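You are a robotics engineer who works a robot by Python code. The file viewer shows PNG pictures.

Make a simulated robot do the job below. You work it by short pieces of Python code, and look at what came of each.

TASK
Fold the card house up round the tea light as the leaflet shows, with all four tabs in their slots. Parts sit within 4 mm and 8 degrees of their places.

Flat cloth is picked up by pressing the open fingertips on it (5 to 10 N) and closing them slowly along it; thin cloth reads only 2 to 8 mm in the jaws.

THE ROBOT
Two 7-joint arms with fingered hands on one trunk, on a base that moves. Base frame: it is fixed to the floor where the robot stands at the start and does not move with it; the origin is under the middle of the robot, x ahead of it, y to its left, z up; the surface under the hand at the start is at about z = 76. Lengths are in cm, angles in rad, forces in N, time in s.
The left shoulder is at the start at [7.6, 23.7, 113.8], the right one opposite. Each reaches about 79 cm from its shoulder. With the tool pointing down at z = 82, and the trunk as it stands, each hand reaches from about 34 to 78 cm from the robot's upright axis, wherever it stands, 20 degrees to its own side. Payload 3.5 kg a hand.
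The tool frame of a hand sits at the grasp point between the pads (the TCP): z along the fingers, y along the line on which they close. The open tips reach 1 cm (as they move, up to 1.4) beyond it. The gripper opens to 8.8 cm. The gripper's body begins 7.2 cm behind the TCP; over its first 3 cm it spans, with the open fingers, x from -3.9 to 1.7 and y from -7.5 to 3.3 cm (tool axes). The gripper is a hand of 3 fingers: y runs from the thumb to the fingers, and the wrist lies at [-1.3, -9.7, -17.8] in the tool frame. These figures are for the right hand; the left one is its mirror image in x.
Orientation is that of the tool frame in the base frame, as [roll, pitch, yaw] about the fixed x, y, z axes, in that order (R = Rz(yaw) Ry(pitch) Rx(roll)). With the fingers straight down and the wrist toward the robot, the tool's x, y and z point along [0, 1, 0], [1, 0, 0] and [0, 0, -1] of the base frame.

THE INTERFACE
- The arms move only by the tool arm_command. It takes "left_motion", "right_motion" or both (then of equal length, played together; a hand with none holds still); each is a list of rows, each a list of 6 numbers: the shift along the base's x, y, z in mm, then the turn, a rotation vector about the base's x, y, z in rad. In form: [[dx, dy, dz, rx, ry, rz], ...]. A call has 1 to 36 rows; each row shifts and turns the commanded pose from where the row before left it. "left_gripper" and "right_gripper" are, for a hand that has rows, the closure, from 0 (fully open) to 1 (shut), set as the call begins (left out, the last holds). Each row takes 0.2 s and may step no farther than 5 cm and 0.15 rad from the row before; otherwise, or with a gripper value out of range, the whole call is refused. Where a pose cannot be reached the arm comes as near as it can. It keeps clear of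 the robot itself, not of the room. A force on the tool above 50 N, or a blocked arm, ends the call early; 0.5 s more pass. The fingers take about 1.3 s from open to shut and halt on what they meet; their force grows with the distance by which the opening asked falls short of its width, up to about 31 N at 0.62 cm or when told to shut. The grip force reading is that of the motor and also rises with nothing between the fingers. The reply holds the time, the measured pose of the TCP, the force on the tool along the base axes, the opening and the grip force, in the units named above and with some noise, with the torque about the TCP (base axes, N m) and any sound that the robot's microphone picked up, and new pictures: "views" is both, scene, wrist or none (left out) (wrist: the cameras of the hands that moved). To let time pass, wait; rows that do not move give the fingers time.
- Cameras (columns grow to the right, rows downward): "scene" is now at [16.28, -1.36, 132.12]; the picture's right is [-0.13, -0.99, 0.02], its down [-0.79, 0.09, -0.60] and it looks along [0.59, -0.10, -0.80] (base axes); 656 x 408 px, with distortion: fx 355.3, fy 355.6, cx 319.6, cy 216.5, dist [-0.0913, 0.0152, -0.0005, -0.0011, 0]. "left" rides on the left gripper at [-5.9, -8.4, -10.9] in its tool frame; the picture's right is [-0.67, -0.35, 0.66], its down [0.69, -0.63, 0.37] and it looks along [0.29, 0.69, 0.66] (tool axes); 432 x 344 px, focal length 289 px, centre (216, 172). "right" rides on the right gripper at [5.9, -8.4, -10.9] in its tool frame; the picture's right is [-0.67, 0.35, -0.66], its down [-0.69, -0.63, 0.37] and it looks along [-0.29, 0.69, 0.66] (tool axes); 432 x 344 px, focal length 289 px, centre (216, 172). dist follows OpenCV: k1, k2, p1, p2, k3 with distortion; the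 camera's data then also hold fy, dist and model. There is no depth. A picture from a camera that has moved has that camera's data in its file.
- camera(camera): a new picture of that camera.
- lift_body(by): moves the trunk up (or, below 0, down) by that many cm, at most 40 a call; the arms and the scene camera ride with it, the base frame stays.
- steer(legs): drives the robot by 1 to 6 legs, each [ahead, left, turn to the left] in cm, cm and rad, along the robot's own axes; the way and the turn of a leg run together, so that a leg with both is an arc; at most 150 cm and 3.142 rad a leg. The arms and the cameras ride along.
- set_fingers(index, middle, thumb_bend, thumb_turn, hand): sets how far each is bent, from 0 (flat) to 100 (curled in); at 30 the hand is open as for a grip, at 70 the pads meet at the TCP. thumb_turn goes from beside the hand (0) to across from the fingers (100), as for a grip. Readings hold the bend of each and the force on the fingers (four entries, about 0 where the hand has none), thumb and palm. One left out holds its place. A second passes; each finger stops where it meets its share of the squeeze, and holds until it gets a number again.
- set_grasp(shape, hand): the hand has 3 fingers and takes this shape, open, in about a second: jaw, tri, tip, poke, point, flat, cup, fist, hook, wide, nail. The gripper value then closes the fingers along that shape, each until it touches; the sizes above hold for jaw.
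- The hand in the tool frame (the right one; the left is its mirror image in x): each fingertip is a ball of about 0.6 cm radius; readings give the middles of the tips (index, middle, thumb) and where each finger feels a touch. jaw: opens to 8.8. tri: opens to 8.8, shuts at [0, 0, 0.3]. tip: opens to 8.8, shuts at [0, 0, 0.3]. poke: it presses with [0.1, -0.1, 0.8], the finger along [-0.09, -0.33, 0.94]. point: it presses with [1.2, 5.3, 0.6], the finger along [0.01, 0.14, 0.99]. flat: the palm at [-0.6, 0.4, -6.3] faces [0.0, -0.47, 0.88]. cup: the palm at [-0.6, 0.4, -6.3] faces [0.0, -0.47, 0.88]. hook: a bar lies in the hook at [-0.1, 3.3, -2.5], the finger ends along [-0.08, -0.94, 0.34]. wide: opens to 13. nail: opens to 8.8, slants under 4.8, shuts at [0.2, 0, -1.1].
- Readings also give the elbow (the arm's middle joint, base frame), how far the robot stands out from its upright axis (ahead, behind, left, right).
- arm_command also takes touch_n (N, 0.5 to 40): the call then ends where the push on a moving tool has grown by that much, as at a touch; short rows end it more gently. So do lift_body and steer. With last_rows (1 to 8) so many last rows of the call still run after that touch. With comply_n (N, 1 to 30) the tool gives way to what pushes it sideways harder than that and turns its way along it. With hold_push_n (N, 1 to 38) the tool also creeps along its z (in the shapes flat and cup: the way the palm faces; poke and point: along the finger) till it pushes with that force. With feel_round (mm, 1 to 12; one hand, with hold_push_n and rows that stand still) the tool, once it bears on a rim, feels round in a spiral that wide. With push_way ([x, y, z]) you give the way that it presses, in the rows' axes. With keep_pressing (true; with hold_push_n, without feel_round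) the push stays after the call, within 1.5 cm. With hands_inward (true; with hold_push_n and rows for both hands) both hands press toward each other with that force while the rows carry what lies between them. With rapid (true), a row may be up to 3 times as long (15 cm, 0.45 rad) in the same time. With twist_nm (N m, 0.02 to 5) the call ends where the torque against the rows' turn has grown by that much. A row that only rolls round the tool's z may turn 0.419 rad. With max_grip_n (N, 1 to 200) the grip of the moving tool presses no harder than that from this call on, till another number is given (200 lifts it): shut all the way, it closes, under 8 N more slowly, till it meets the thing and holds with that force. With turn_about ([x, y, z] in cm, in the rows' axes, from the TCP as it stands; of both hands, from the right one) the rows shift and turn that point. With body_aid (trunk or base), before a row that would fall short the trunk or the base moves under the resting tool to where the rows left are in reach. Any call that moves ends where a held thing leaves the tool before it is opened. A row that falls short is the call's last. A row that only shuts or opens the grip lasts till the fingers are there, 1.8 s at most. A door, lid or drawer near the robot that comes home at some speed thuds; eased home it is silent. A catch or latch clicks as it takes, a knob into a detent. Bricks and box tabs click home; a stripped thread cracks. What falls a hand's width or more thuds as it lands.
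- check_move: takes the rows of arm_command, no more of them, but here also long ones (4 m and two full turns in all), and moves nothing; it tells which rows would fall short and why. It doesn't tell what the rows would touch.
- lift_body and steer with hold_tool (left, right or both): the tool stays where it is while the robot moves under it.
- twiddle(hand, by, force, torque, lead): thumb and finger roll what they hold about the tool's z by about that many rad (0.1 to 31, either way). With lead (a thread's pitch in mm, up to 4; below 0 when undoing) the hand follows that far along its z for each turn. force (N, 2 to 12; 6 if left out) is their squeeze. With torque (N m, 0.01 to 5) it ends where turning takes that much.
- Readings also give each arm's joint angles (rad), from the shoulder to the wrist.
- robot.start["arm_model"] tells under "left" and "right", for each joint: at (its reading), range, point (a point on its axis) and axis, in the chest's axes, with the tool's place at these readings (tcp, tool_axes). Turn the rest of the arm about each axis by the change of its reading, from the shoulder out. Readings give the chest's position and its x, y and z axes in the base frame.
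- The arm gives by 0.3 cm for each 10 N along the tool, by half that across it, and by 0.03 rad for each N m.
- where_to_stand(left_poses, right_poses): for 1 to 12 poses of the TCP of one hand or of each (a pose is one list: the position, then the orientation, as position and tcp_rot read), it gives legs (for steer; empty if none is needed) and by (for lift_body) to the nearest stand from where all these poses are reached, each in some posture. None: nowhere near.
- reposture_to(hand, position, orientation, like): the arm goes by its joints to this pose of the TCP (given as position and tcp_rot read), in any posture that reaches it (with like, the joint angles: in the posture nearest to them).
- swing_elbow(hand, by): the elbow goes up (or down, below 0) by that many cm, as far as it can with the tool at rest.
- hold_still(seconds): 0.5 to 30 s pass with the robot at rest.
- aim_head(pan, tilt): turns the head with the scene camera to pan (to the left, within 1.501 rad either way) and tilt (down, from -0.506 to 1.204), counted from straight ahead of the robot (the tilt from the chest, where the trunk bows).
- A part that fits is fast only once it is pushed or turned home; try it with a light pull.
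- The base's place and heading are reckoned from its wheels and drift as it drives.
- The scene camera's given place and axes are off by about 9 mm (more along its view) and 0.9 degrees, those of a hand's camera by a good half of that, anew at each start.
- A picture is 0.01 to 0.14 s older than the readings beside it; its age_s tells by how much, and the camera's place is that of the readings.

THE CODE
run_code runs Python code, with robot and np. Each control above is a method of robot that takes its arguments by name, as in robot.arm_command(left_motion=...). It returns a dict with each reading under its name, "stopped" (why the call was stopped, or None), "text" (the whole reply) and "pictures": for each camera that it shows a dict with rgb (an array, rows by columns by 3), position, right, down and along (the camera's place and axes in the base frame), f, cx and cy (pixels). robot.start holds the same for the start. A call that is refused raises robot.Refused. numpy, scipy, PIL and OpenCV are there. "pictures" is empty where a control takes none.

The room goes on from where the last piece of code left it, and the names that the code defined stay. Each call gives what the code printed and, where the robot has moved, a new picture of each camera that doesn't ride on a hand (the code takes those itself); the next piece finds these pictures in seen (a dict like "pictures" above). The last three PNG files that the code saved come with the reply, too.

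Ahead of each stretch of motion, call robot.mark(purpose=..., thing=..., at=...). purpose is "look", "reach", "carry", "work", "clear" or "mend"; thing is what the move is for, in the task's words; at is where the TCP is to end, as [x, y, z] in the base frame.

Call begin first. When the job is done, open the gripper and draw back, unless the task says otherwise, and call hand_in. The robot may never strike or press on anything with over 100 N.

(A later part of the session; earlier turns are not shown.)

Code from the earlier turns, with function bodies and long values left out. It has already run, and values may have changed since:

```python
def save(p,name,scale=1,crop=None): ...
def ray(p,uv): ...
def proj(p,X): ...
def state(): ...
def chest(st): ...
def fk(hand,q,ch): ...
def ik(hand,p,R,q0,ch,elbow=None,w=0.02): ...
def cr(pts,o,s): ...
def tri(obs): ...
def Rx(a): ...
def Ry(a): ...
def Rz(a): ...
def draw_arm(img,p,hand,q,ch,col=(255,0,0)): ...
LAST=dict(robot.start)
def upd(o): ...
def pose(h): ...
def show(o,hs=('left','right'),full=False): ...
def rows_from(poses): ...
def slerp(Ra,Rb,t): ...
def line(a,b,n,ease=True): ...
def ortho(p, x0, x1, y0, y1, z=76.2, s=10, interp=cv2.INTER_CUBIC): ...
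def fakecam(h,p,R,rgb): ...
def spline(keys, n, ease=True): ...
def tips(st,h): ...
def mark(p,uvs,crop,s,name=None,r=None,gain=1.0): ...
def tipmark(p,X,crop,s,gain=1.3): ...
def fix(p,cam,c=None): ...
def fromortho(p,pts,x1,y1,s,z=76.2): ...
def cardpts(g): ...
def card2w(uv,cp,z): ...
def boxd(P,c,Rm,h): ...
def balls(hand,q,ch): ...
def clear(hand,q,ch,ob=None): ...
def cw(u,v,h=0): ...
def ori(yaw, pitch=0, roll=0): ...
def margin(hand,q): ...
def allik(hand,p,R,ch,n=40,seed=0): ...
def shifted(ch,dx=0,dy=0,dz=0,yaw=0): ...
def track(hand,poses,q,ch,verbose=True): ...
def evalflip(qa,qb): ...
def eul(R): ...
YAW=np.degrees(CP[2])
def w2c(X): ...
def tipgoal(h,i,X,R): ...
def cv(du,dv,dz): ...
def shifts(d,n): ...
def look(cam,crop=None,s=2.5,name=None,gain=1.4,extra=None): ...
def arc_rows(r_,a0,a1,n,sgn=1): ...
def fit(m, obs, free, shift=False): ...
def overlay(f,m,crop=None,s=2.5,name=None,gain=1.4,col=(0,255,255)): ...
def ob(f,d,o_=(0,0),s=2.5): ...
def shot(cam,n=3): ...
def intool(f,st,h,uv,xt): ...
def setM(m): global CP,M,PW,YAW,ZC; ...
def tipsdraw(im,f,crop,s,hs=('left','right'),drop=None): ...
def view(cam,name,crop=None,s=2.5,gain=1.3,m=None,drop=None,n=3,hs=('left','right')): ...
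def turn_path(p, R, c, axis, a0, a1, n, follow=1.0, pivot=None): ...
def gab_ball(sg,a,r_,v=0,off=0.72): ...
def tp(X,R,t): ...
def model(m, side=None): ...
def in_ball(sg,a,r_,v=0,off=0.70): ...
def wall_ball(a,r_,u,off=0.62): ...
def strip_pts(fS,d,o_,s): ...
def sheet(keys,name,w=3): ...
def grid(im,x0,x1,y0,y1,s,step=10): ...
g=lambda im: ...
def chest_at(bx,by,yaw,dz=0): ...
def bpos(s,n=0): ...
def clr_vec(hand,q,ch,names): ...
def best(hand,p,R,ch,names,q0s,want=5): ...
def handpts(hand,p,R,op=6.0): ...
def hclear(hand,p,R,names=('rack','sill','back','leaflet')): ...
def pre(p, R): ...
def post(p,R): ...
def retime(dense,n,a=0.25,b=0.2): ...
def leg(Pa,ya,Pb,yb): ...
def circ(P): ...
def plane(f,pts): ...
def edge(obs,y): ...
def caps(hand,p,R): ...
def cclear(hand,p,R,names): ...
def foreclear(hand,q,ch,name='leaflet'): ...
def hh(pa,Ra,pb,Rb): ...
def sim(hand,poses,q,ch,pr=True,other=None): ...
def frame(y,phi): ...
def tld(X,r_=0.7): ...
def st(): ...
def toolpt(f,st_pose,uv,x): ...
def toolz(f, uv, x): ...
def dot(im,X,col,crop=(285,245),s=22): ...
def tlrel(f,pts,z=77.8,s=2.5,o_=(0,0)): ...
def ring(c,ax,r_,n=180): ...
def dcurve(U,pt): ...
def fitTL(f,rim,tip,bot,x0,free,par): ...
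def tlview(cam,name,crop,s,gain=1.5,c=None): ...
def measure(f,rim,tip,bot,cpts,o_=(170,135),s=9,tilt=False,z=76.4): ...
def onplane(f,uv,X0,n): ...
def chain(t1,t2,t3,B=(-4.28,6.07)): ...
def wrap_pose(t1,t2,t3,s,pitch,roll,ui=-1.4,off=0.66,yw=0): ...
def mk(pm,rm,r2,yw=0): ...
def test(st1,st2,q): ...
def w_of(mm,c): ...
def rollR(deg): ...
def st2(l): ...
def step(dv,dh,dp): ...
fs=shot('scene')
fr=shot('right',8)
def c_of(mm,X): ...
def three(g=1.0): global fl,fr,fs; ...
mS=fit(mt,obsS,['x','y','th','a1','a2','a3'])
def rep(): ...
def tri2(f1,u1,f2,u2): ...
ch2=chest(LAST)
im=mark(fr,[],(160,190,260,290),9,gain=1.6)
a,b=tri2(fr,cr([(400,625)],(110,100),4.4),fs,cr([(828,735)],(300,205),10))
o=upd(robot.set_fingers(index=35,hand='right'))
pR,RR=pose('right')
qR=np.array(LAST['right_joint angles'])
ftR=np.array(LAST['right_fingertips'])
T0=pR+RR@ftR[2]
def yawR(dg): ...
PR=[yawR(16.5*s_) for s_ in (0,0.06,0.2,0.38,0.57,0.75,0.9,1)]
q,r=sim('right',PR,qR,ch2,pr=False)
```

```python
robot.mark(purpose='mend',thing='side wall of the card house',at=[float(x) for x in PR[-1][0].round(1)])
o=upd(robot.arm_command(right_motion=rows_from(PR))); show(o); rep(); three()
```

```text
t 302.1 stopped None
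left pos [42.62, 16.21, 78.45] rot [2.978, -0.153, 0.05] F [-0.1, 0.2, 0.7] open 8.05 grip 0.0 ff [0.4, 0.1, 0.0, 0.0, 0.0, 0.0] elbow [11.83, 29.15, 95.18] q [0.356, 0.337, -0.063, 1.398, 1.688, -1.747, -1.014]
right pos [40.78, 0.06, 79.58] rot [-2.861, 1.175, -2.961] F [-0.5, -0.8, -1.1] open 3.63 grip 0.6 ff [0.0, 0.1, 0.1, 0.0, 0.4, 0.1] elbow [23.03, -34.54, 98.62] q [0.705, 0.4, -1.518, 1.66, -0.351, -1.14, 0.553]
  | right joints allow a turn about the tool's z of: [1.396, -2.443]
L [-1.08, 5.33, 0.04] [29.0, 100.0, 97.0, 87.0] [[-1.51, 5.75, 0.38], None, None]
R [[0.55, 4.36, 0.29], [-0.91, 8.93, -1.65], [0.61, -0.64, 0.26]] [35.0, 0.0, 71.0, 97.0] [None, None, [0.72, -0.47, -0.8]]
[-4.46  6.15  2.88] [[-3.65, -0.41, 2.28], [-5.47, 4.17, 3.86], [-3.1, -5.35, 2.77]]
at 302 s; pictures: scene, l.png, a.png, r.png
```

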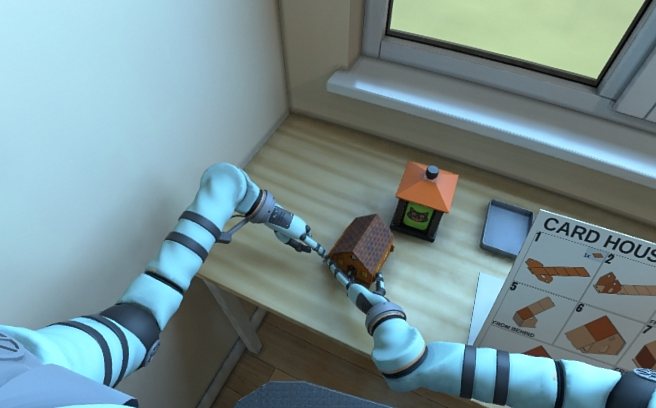

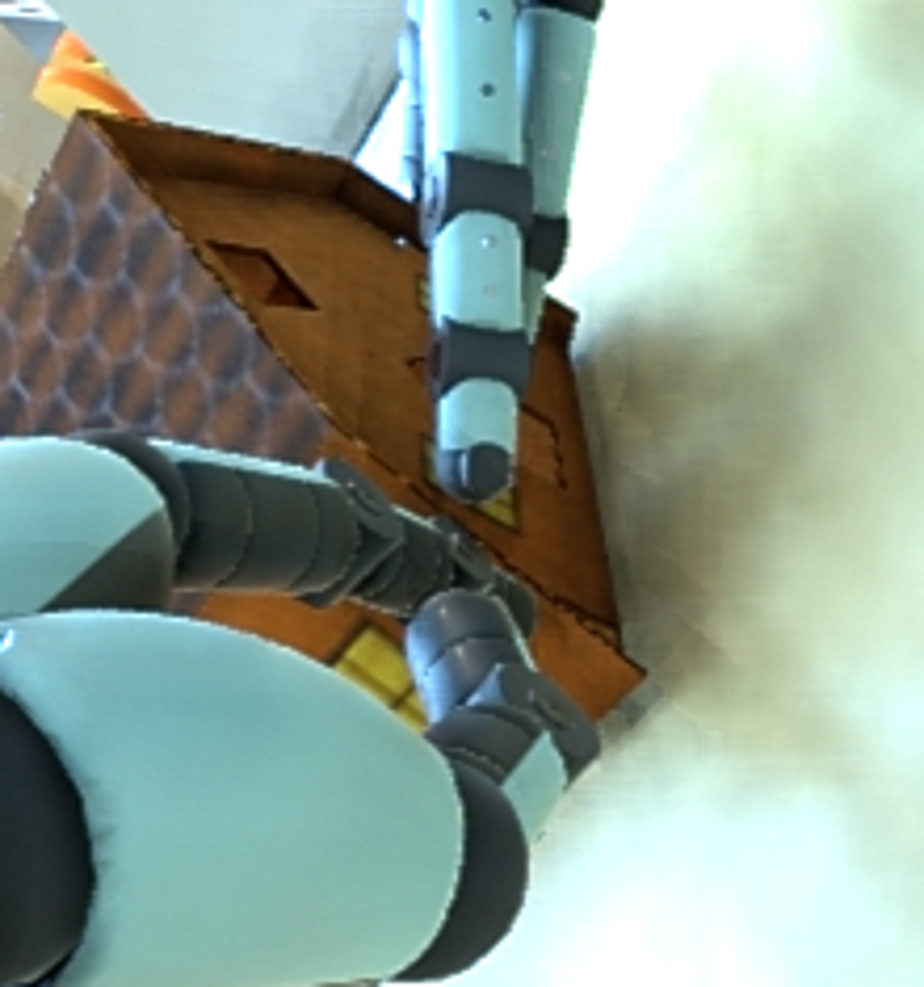

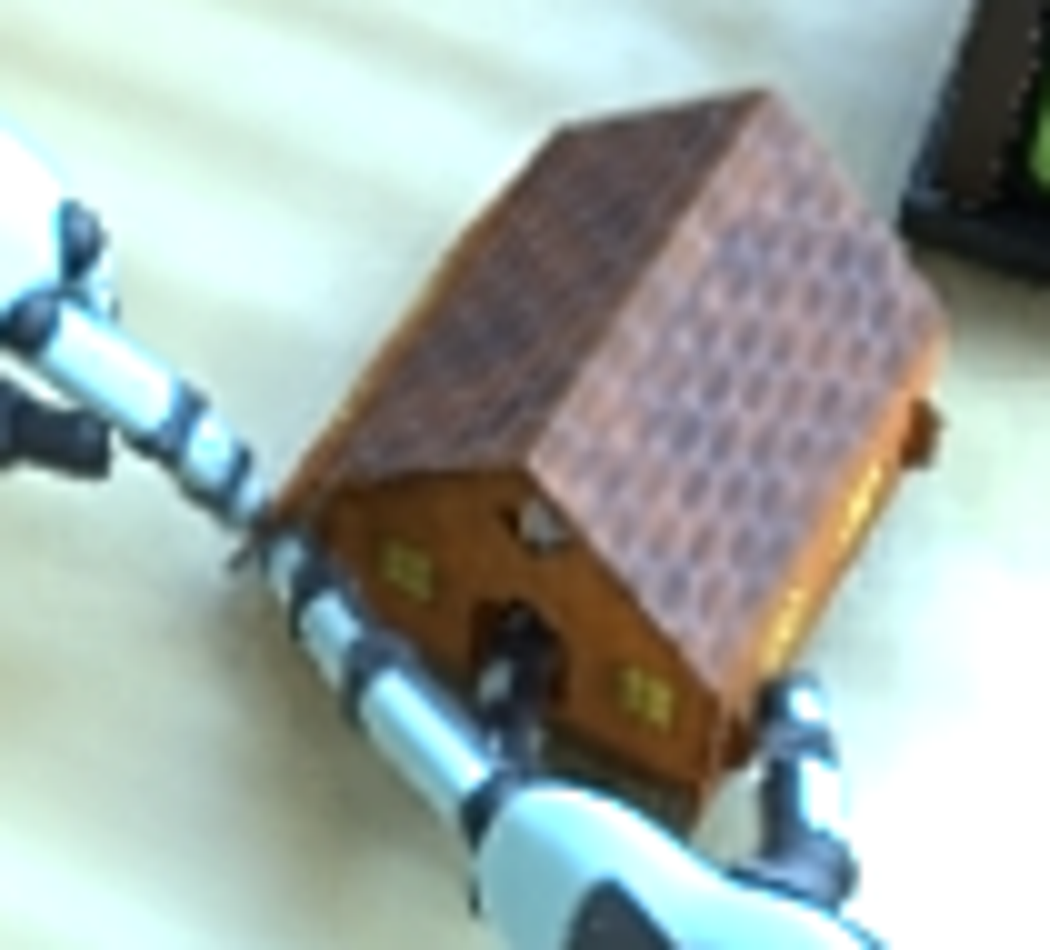

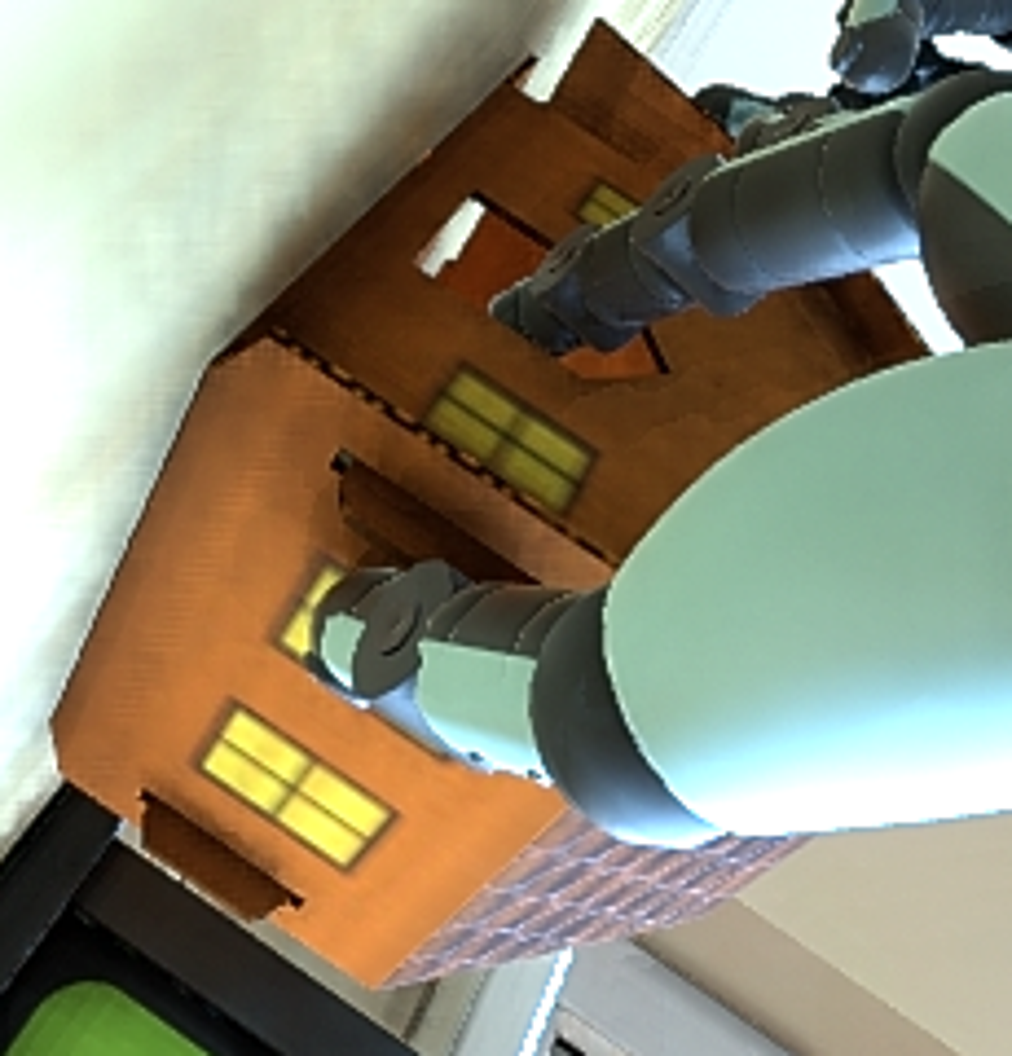

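```python
robot.mark(purpose='mend',thing='side wall of the card house',at=[float(x) for x in LAST['right_position']])
o=upd(robot.set_fingers(index=52,thumb_bend=88,hand='right')); show(o); rep(); three()
```

```text
t 303.4 stopped None
left pos [42.63, 16.22, 78.44] rot [2.978, -0.153, 0.05] F [0.1, 0.4, 0.0] open 0.0 grip 0.1 ff [0.9, 0.1, 0.0, 0.0, 0.0, 0.0] elbow [11.83, 29.15, 95.18] q [0.356, 0.337, -0.063, 1.398, 1.688, -1.749, -1.016]
right pos [40.78, 0.04, 79.56] rot [-2.865, 1.175, -2.965] F [-0.2, -0.5, 0.1] open 2.92 grip 4.9 ff [3.7, 0.1, 0.1, 0.0, 4.7, 0.0] elbow [23.0, -34.39, 98.52] q [0.705, 0.401, -1.518, 1.66, -0.353, -1.14, 0.553]
L [-1.13, 5.23, 0.02] [29.0, 100.0, 97.0, 87.0] [[-1.6, 5.65, 0.55], None, None]
R [[0.61, 4.36, 0.39], [-0.91, 8.93, -1.65], [0.52, -0.1, 0.05]] [36.0, 0.0, 74.0, 99.0] [[0.77, 3.84, -0.53], None, [0.41, 0.18, -0.04]]
[-4.53  6.24  2.87] [[-3.57, -0.42, 2.17], [-5.47, 4.15, 3.85], [-3.32, -4.84, 2.85]]
at 303 s; pictures: scene, l.png, a.png, r.png
```

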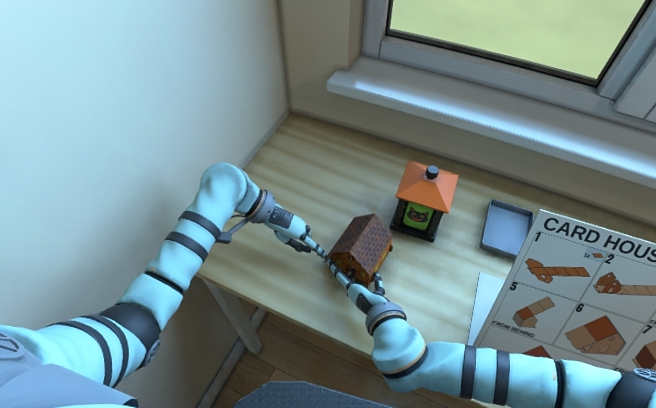

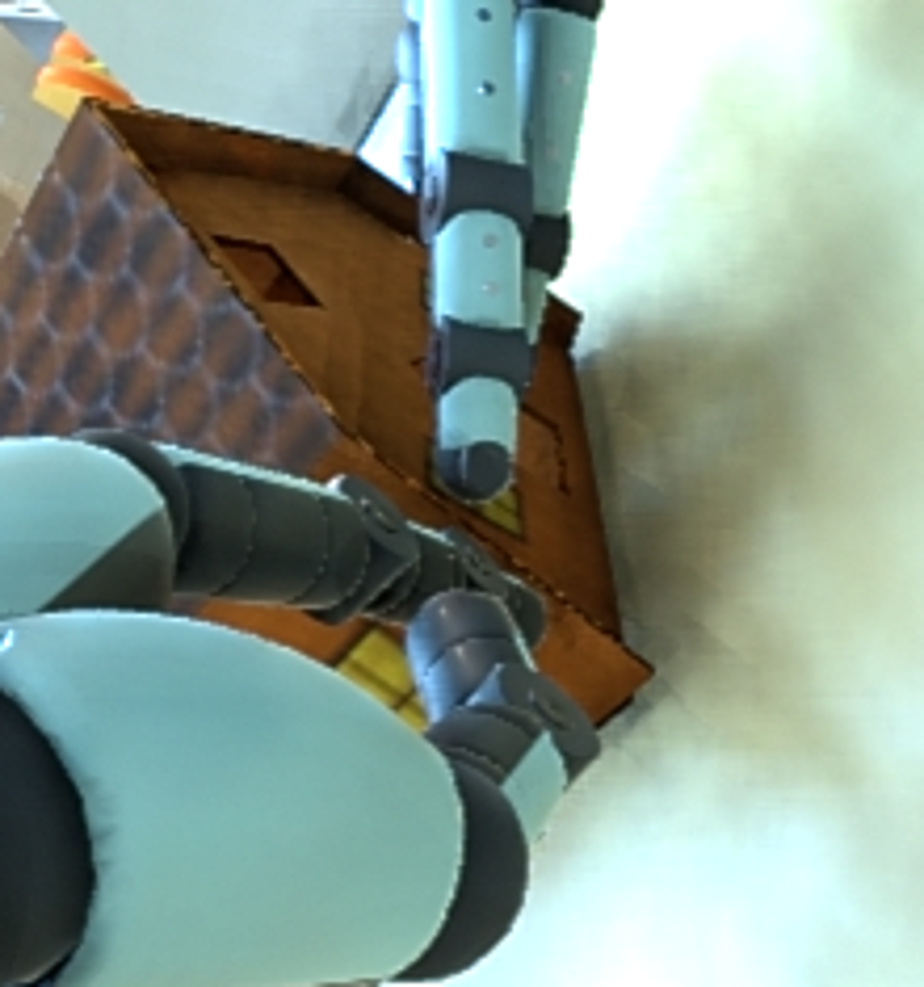

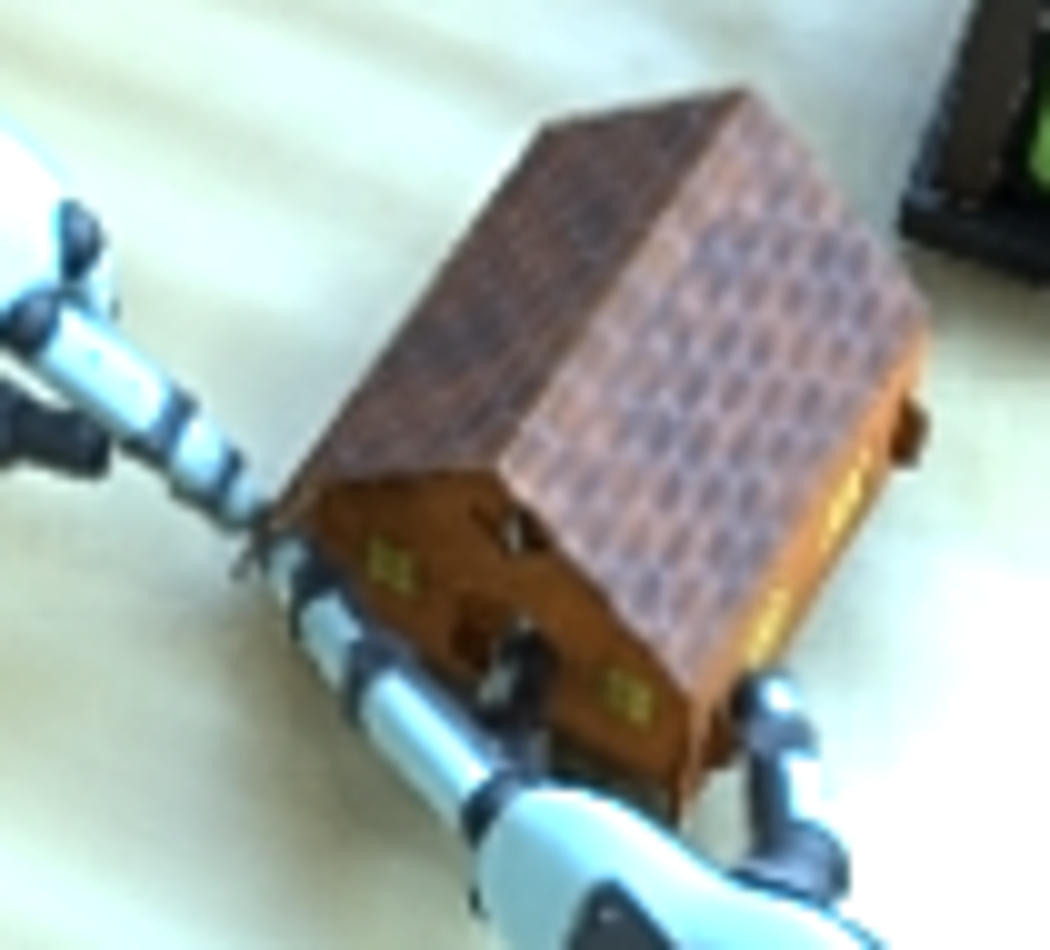

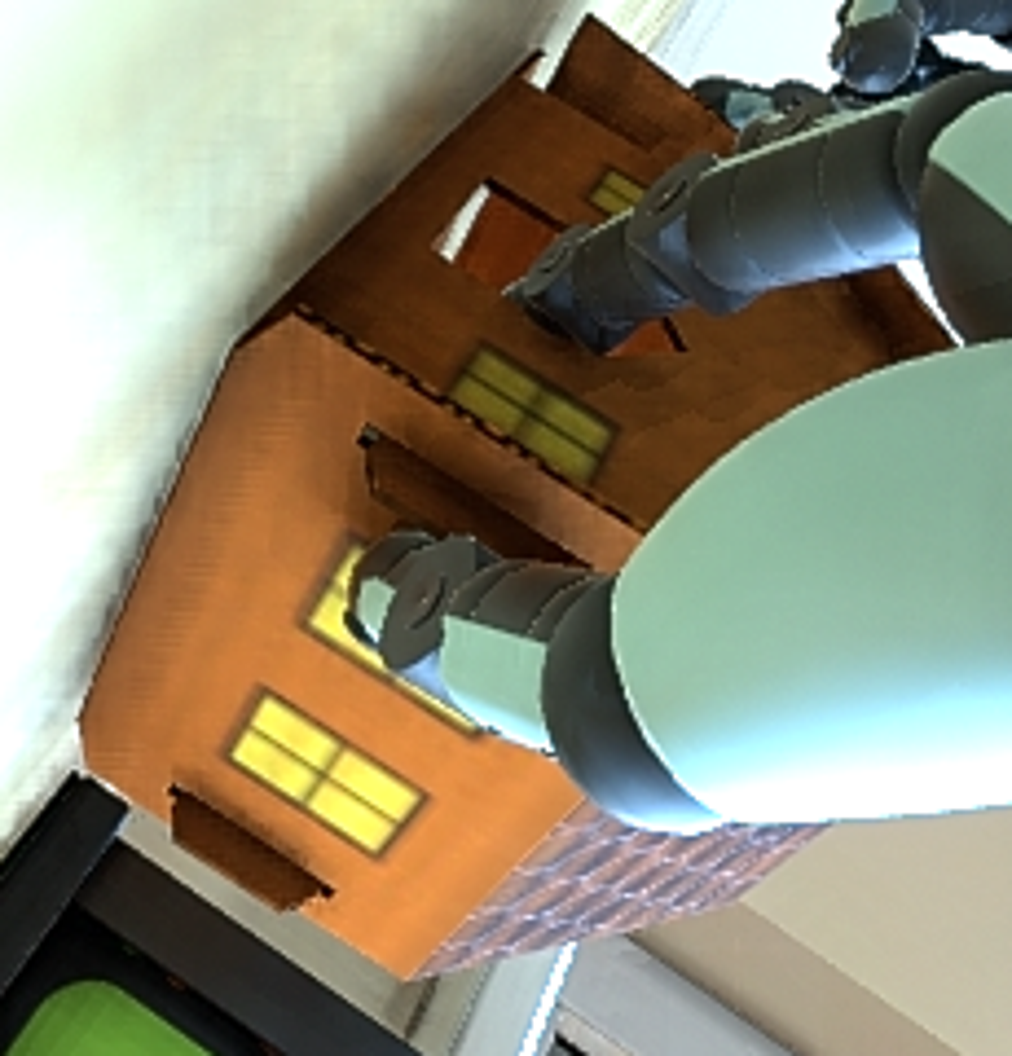

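```python
fr=shot('right',10); fl=shot('left',8)
mark(fr,[],(200,98,256,168),14,'r.png',gain=1.15)
mark(fl,[],(195,95,260,185),11,'l.png',gain=2.0)
obsS=ob(fs,{'c2f':(745,90),'c2n':(498,468),'c3f':(542,127),'c3n':(315,487),'en':(235,577),'c1f':(930,320),'c1n':(692,695)},(300,205),10)
obsL=ob(fl,{'c2n':(88,100),'c3n':(342,430),'en':(655,672),'c1n':(355,153),'sn':(582,315)},(90,0),4.2)
mS=fit(mS,obsS,['x','y','th','a1','a2','a3']); mLc=fit(mS,obsL,['x','y','z','th'])
for nm,mm in (('S',mS),('L',mLc)):
    P_=model(mm); print(nm,round(mm['a0']-90+mm['a1']+mm['a2']+mm['a3'],1),c_of(mm,P_['en']).round(2),c_of(mm,P_['c3n']).round(2))
    print(c_of(mm,tips(LAST,'left')).round(2).tolist(),c_of(mm,tips(LAST,'right')).round(2).tolist())
```

```text
{'x': 44.49, 'y': 4.08, 'th': -12.99, 'a1': 43.87, 'a2': 94.34, 'a3': 24.53} res [ 1.  -0.4  0.4 -0.7  0.6  0.9 -1.6 -0.1 -0.6  0.9 -0.2 -0.4  0.4 -0.1]
{'x': 44.62, 'y': 4.21, 'z': 76.37, 'th': -13.96} res [-2.   1.5  1.   0.2 -0.2 -1.2  0.1  0.2  1.4 -1. ]
S 163.2 [-4.85  5.93  0.31] [-4.85  4.24  5.9 ]
[[-4.32, 6.1, 2.87], [-4.79, 12.73, 6.94], [-5.77, 8.7, 4.62]] [[-3.2, -0.54, 2.17], [-5.21, 3.99, 3.85], [-2.83, -4.94, 2.85]]
L 163.2 [-4.85  5.93  0.31] [-4.85  4.24  5.9 ]
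[[-4.52, 5.87, 2.72], [-5.09, 12.48, 6.79], [-6.01, 8.44, 4.47]] [[-3.28, -0.75, 2.03], [-5.37, 3.74, 3.71], [-2.84, -5.15, 2.71]]
at 303 s; pictures: r.png, l.png
```

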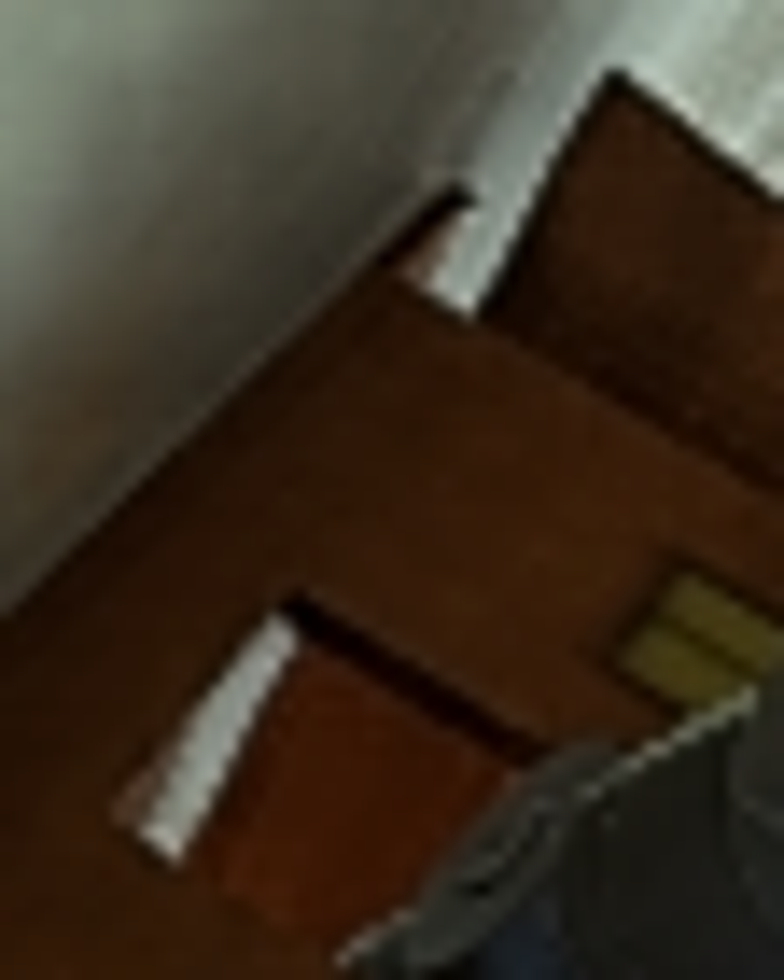

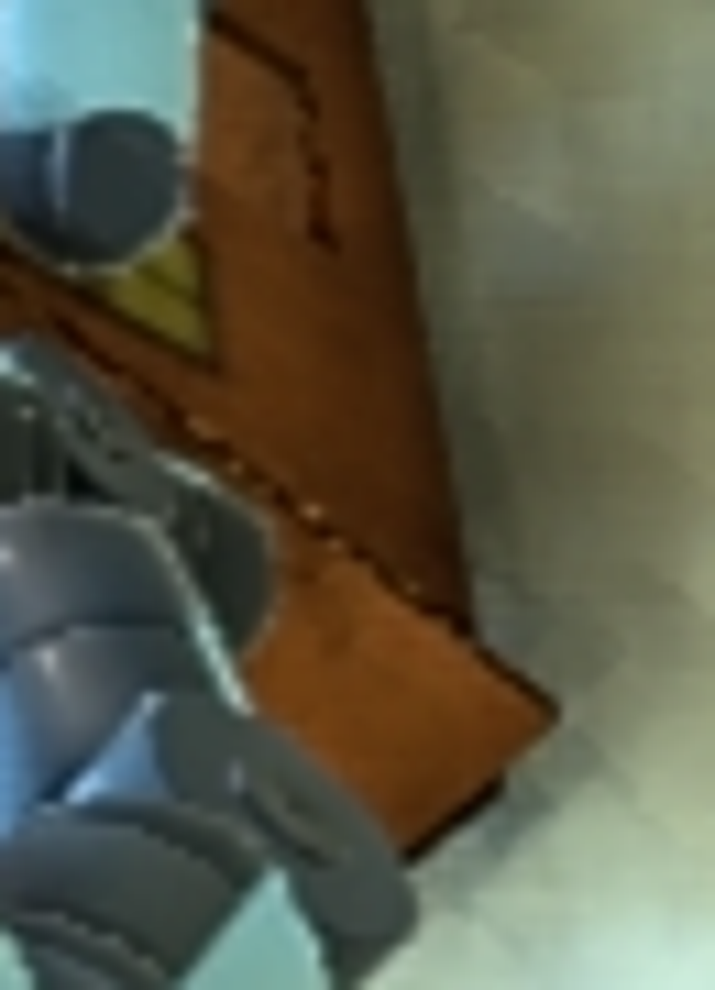

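```python
obsR=ob(fr,{'en':(615,68),'fln':(475,200),'hnL':(398,282)},(200,98),14)+ob(fr,{'sn':(233,348),'sf':(80,720),'c1f':(408,980)},(110,100),4.4)
mRc=fit(mS,obsR,['x','y','z','th','rx','ry','a3'])
Rh=Rz(mRc['th'])@Rx(mRc['rx'])@Ry(mRc['ry']); cam=c_of(mRc,fr['position']); print('cam',cam.round(1),c_of(mRc,model(mRc)['en']).round(2))
def at_v(uv,v):
    d=ray(fr,cr([uv],(200,98),14))[0]@Rh; return (cam+d*(v-cam[1])/d[1]).round(2)
for nm,uv in (('band top, wall',(300,640)),('band bottom, wall',(177,862)),('near edge',(478,315)),('near mid',(545,190))): print(nm,at_v(uv,5.85))
for nm,uv in (('band top, floor',(275,612)),('band bottom, floor',(135,825)),('near',(428,295)),('corner',(475,208))): print(nm,at_v(uv,5.61))
print(c_of(mRc,tips(LAST,'right')).round(2))
```

```text
{'x': 44.8, 'y': 4.2, 'z': 76.2, 'th': -8.57, 'rx': 2.68, 'ry': -2.1, 'a3': 27.11} res [-0.1 -0.2  2.1 -1.5 -0.7  0.4  0.1 -0.8  2.8  5.5 -4.  -3. ]
cam [-14.7 -12.8   3.8] [-4.85  5.68  0.24]
band top, wall [-0.57  5.85  0.08]
band bottom, wall [1.38 5.85 0.02]
near edge [-3.07  5.85  0.16]
near mid [-3.94  5.85  0.18]
band top, floor [-0.82  5.61 -0.07]
band bottom, floor [ 1.11  5.61 -0.27]
near [-3.16  5.61 -0.09]
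corner [-3.76  5.61 -0.07]
[[-3.44 -0.35  2.34]
 [-5.04  4.39  3.86]
 [-3.38 -4.73  3.22]]
at 303 s; pictures: none, as the robot has not moved
```

```python
mh=dict(mS); mh.update(x=44.55,y=4.15,th=-13.4); setM(mh)
def lmove(pts,**kw):
    global o
    pts=np.array([(0,0,0)]+list(pts),float); rows=[[float(x) for x in np.r_[10*cv(*d),0,0,0]] for d in np.diff(pts,axis=0)]
    o=upd(robot.arm_command(left_motion=rows,**kw)); show(o); rep()
def three(g=1.0):
    global fl,fs,fr
    fl=shot('left',5); fs=shot('scene',4); fr=shot('right',8)
    mark(fl,[],(90,0,310,235),4.2,'l.png',gain=2.0*g); mark(fs,[],(300,205,405,300),10,'a.png',gain=1.7*g); mark(fr,[],(185,85,340,215),7,'r.png',gain=1.35*g)
rep()
robot.mark(purpose='mend',thing='last wall and its two tabs',at=[float(x) for x in (pose('left')[0]+cv(1.5,0.55,-0.1)).round(1)])
lmove([(0,0.15,0.06),(0.08,0.4,0.15),(0.35,0.52,0.12),(0.7,0.55,0.05),(1.05,0.55,-0.02),(1.35,0.55,-0.08),(1.5,0.55,-0.1)]); three()
```

```text
L [-1.13, 5.23, 0.02] [29.0, 100.0, 97.0, 87.0] [[-1.6, 5.65, 0.55], None, None]
R [[0.61, 4.36, 0.39], [-0.91, 8.93, -1.65], [0.52, -0.1, 0.05]] [36.0, 0.0, 74.0, 99.0] [[0.77, 3.84, -0.53], None, [0.41, 0.18, -0.04]]
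[-4.41  5.99  2.87] [[-3.24, -0.64, 2.17], [-5.28, 3.87, 3.85], [-2.84, -5.04, 2.85]]
t 305.2 stopped None
left pos [44.25, 16.4, 78.47] rot [2.979, -0.154, 0.049] F [-0.1, 0.0, -0.5] open 0.0 grip 0.0 ff [0.3, 0.0, 0.1, 0.0, 0.0, 0.0] elbow [13.54, 28.76, 95.61] q [0.41, 0.333, -0.059, 1.316, 1.688, -1.738, -1.047]
right pos [40.78, 0.06, 79.56] rot [-2.865, 1.175, -2.965] F [0.9, -0.2, 0.5] open 2.92 grip 3.9 ff [4.3, 0.0, 0.0, 0.1, 4.6, 0.0] elbow [23.0, -33.86, 98.49] q [0.705, 0.4, -1.518, 1.66, -0.354, -1.14, 0.555]
  | left joints allow a turn about the tool's z of: [3.316, -1.396]
L [-1.22, 5.19, -0.07] [28.0, 100.0, 97.0, 87.0] [[-1.62, 5.86, 0.42], None, None]
R [[0.61, 4.36, 0.39], [-0.91, 8.93, -1.65], [0.52, -0.1, 0.05]] [36.0, 0.0, 74.0, 99.0] [[0.67, 3.9, -0.53], None, [0.44, 0.32, -0.03]]
[-3.    6.56  2.96] [[-3.24, -0.62, 2.17], [-5.29, 3.89, 3.85], [-2.84, -5.03, 2.85]]
at 305 s; pictures: scene, l.png, a.png, r.png
```

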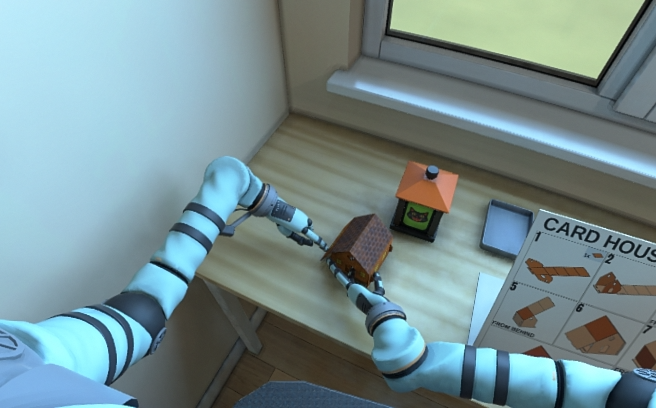

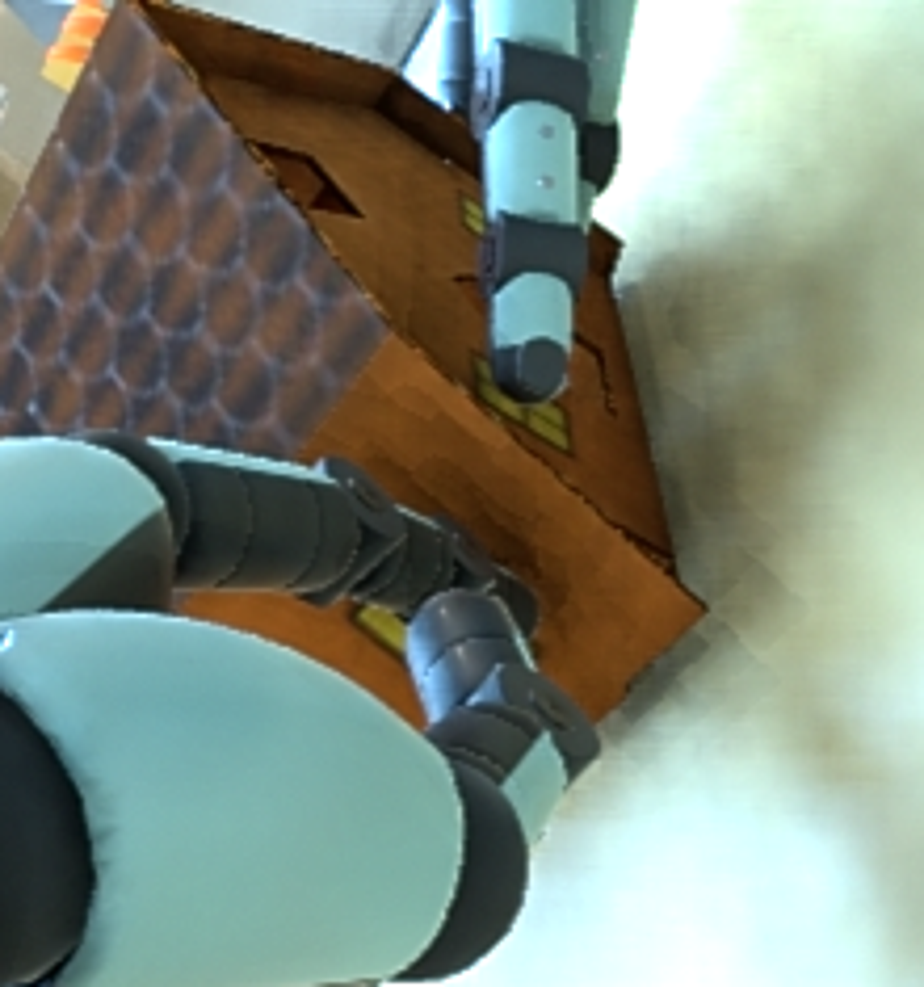

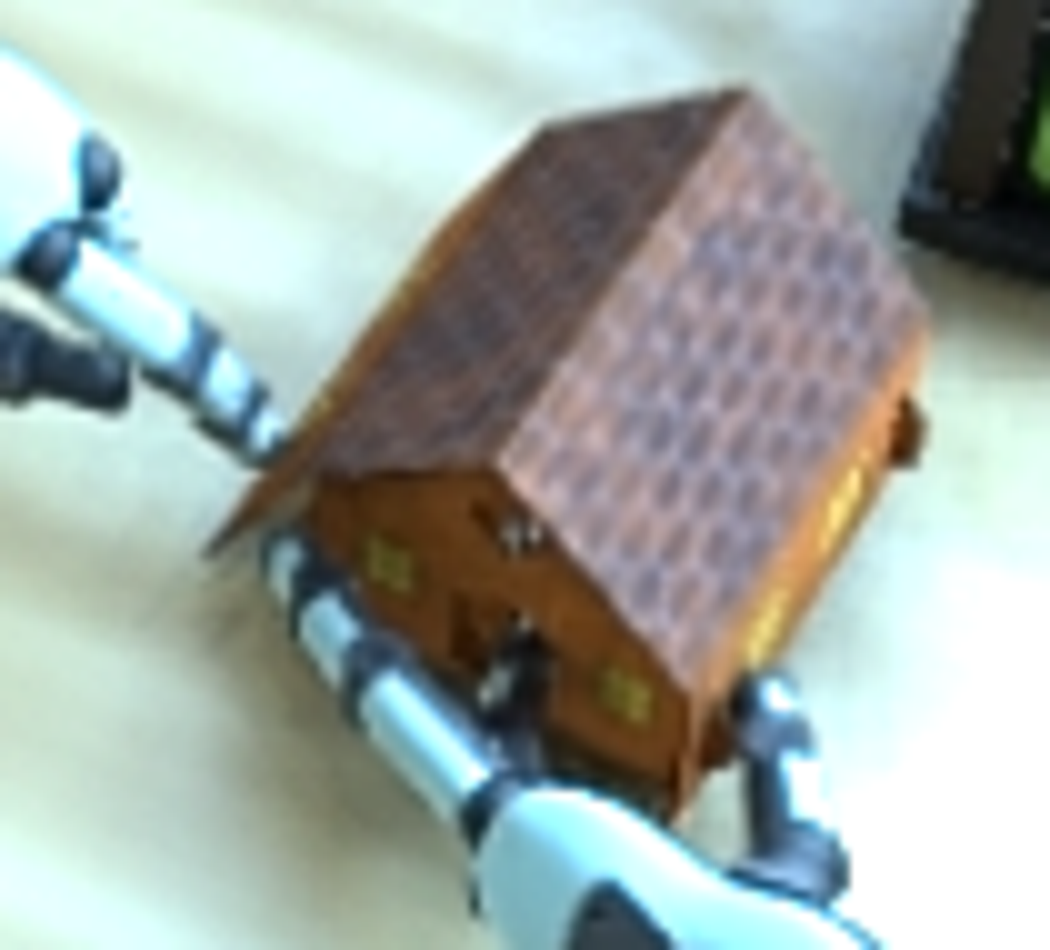

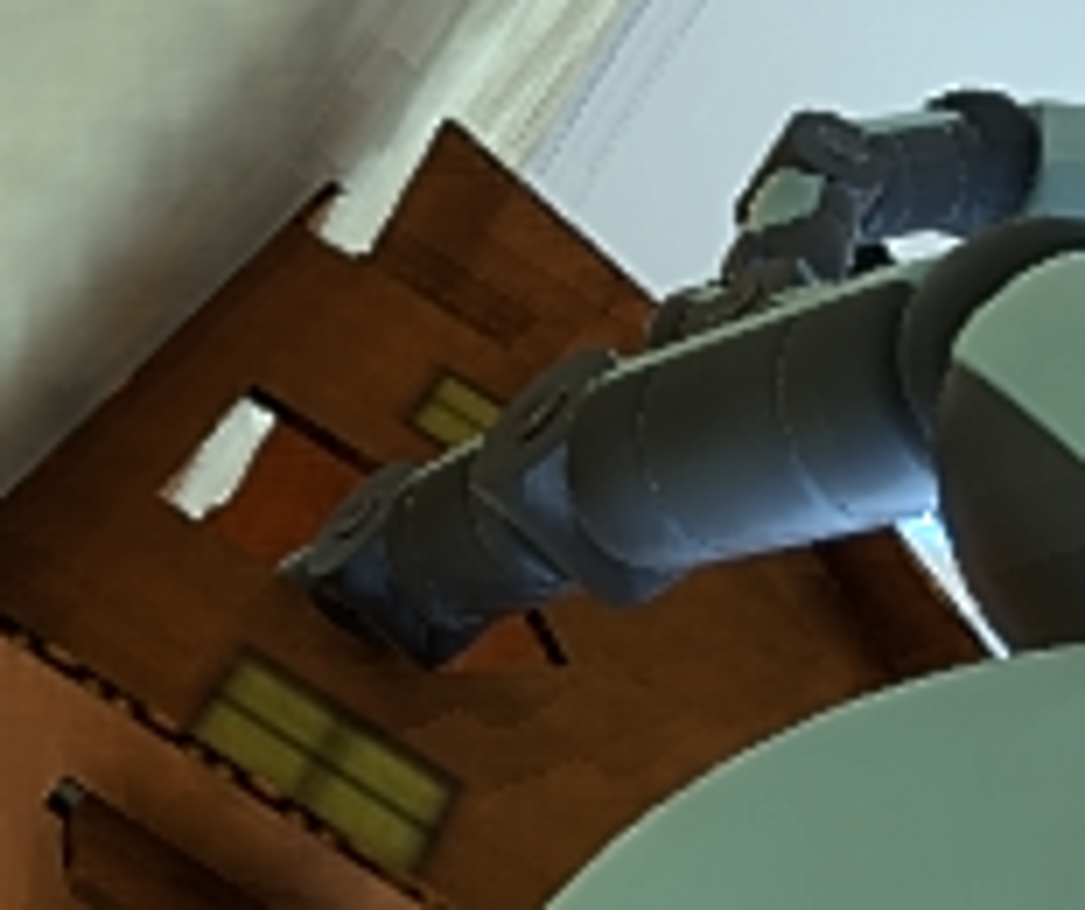

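```python
robot.mark(purpose='work',thing='last wall and its two tabs',at=[float(x) for x in (pose('left')[0]+cv(0,-0.45,0.65)).round(1)])
lmove([(0,-0.05,0.14),(0,-0.16,0.36),(0,-0.31,0.55),(0,-0.45,0.65)]); three()
```

```text
t 306.7 stopped None
left pos [44.0, 15.94, 79.0] rot [2.977, -0.154, 0.05] F [-0.2, 0.6, -0.2] open 8.04 grip 0.1 ff [0.9, 0.0, 0.0, 0.1, 0.0, 0.0] elbow [13.71, 28.51, 95.41] q [0.405, 0.335, -0.07, 1.351, 1.686, -1.742, -1.016]
right pos [40.77, 0.05, 79.56] rot [-2.865, 1.175, -2.965] F [0.8, -1.4, -0.2] open 2.92 grip 4.2 ff [3.9, 0.0, 0.0, 0.0, 4.8, 0.1] elbow [23.0, -33.86, 98.49] q [0.705, 0.4, -1.518, 1.66, -0.354, -1.14, 0.553]
  | left joints allow a turn about the tool's z of: [3.316, -1.396]
L [-1.06, 5.12, -0.07] [30.0, 100.0, 97.0, 87.0] [[-1.46, 5.68, 0.48], None, None]
R [[0.61, 4.36, 0.39], [-0.91, 8.93, -1.65], [0.52, -0.1, 0.05]] [36.0, 0.0, 74.0, 99.0] [[0.7, 3.93, -0.46], None, [0.39, 0.19, -0.07]]
[-3.    6.17  3.51] [[-3.25, -0.63, 2.17], [-5.29, 3.88, 3.85], [-2.85, -5.04, 2.85]]
at 307 s; pictures: scene, l.png, a.png, r.png
```

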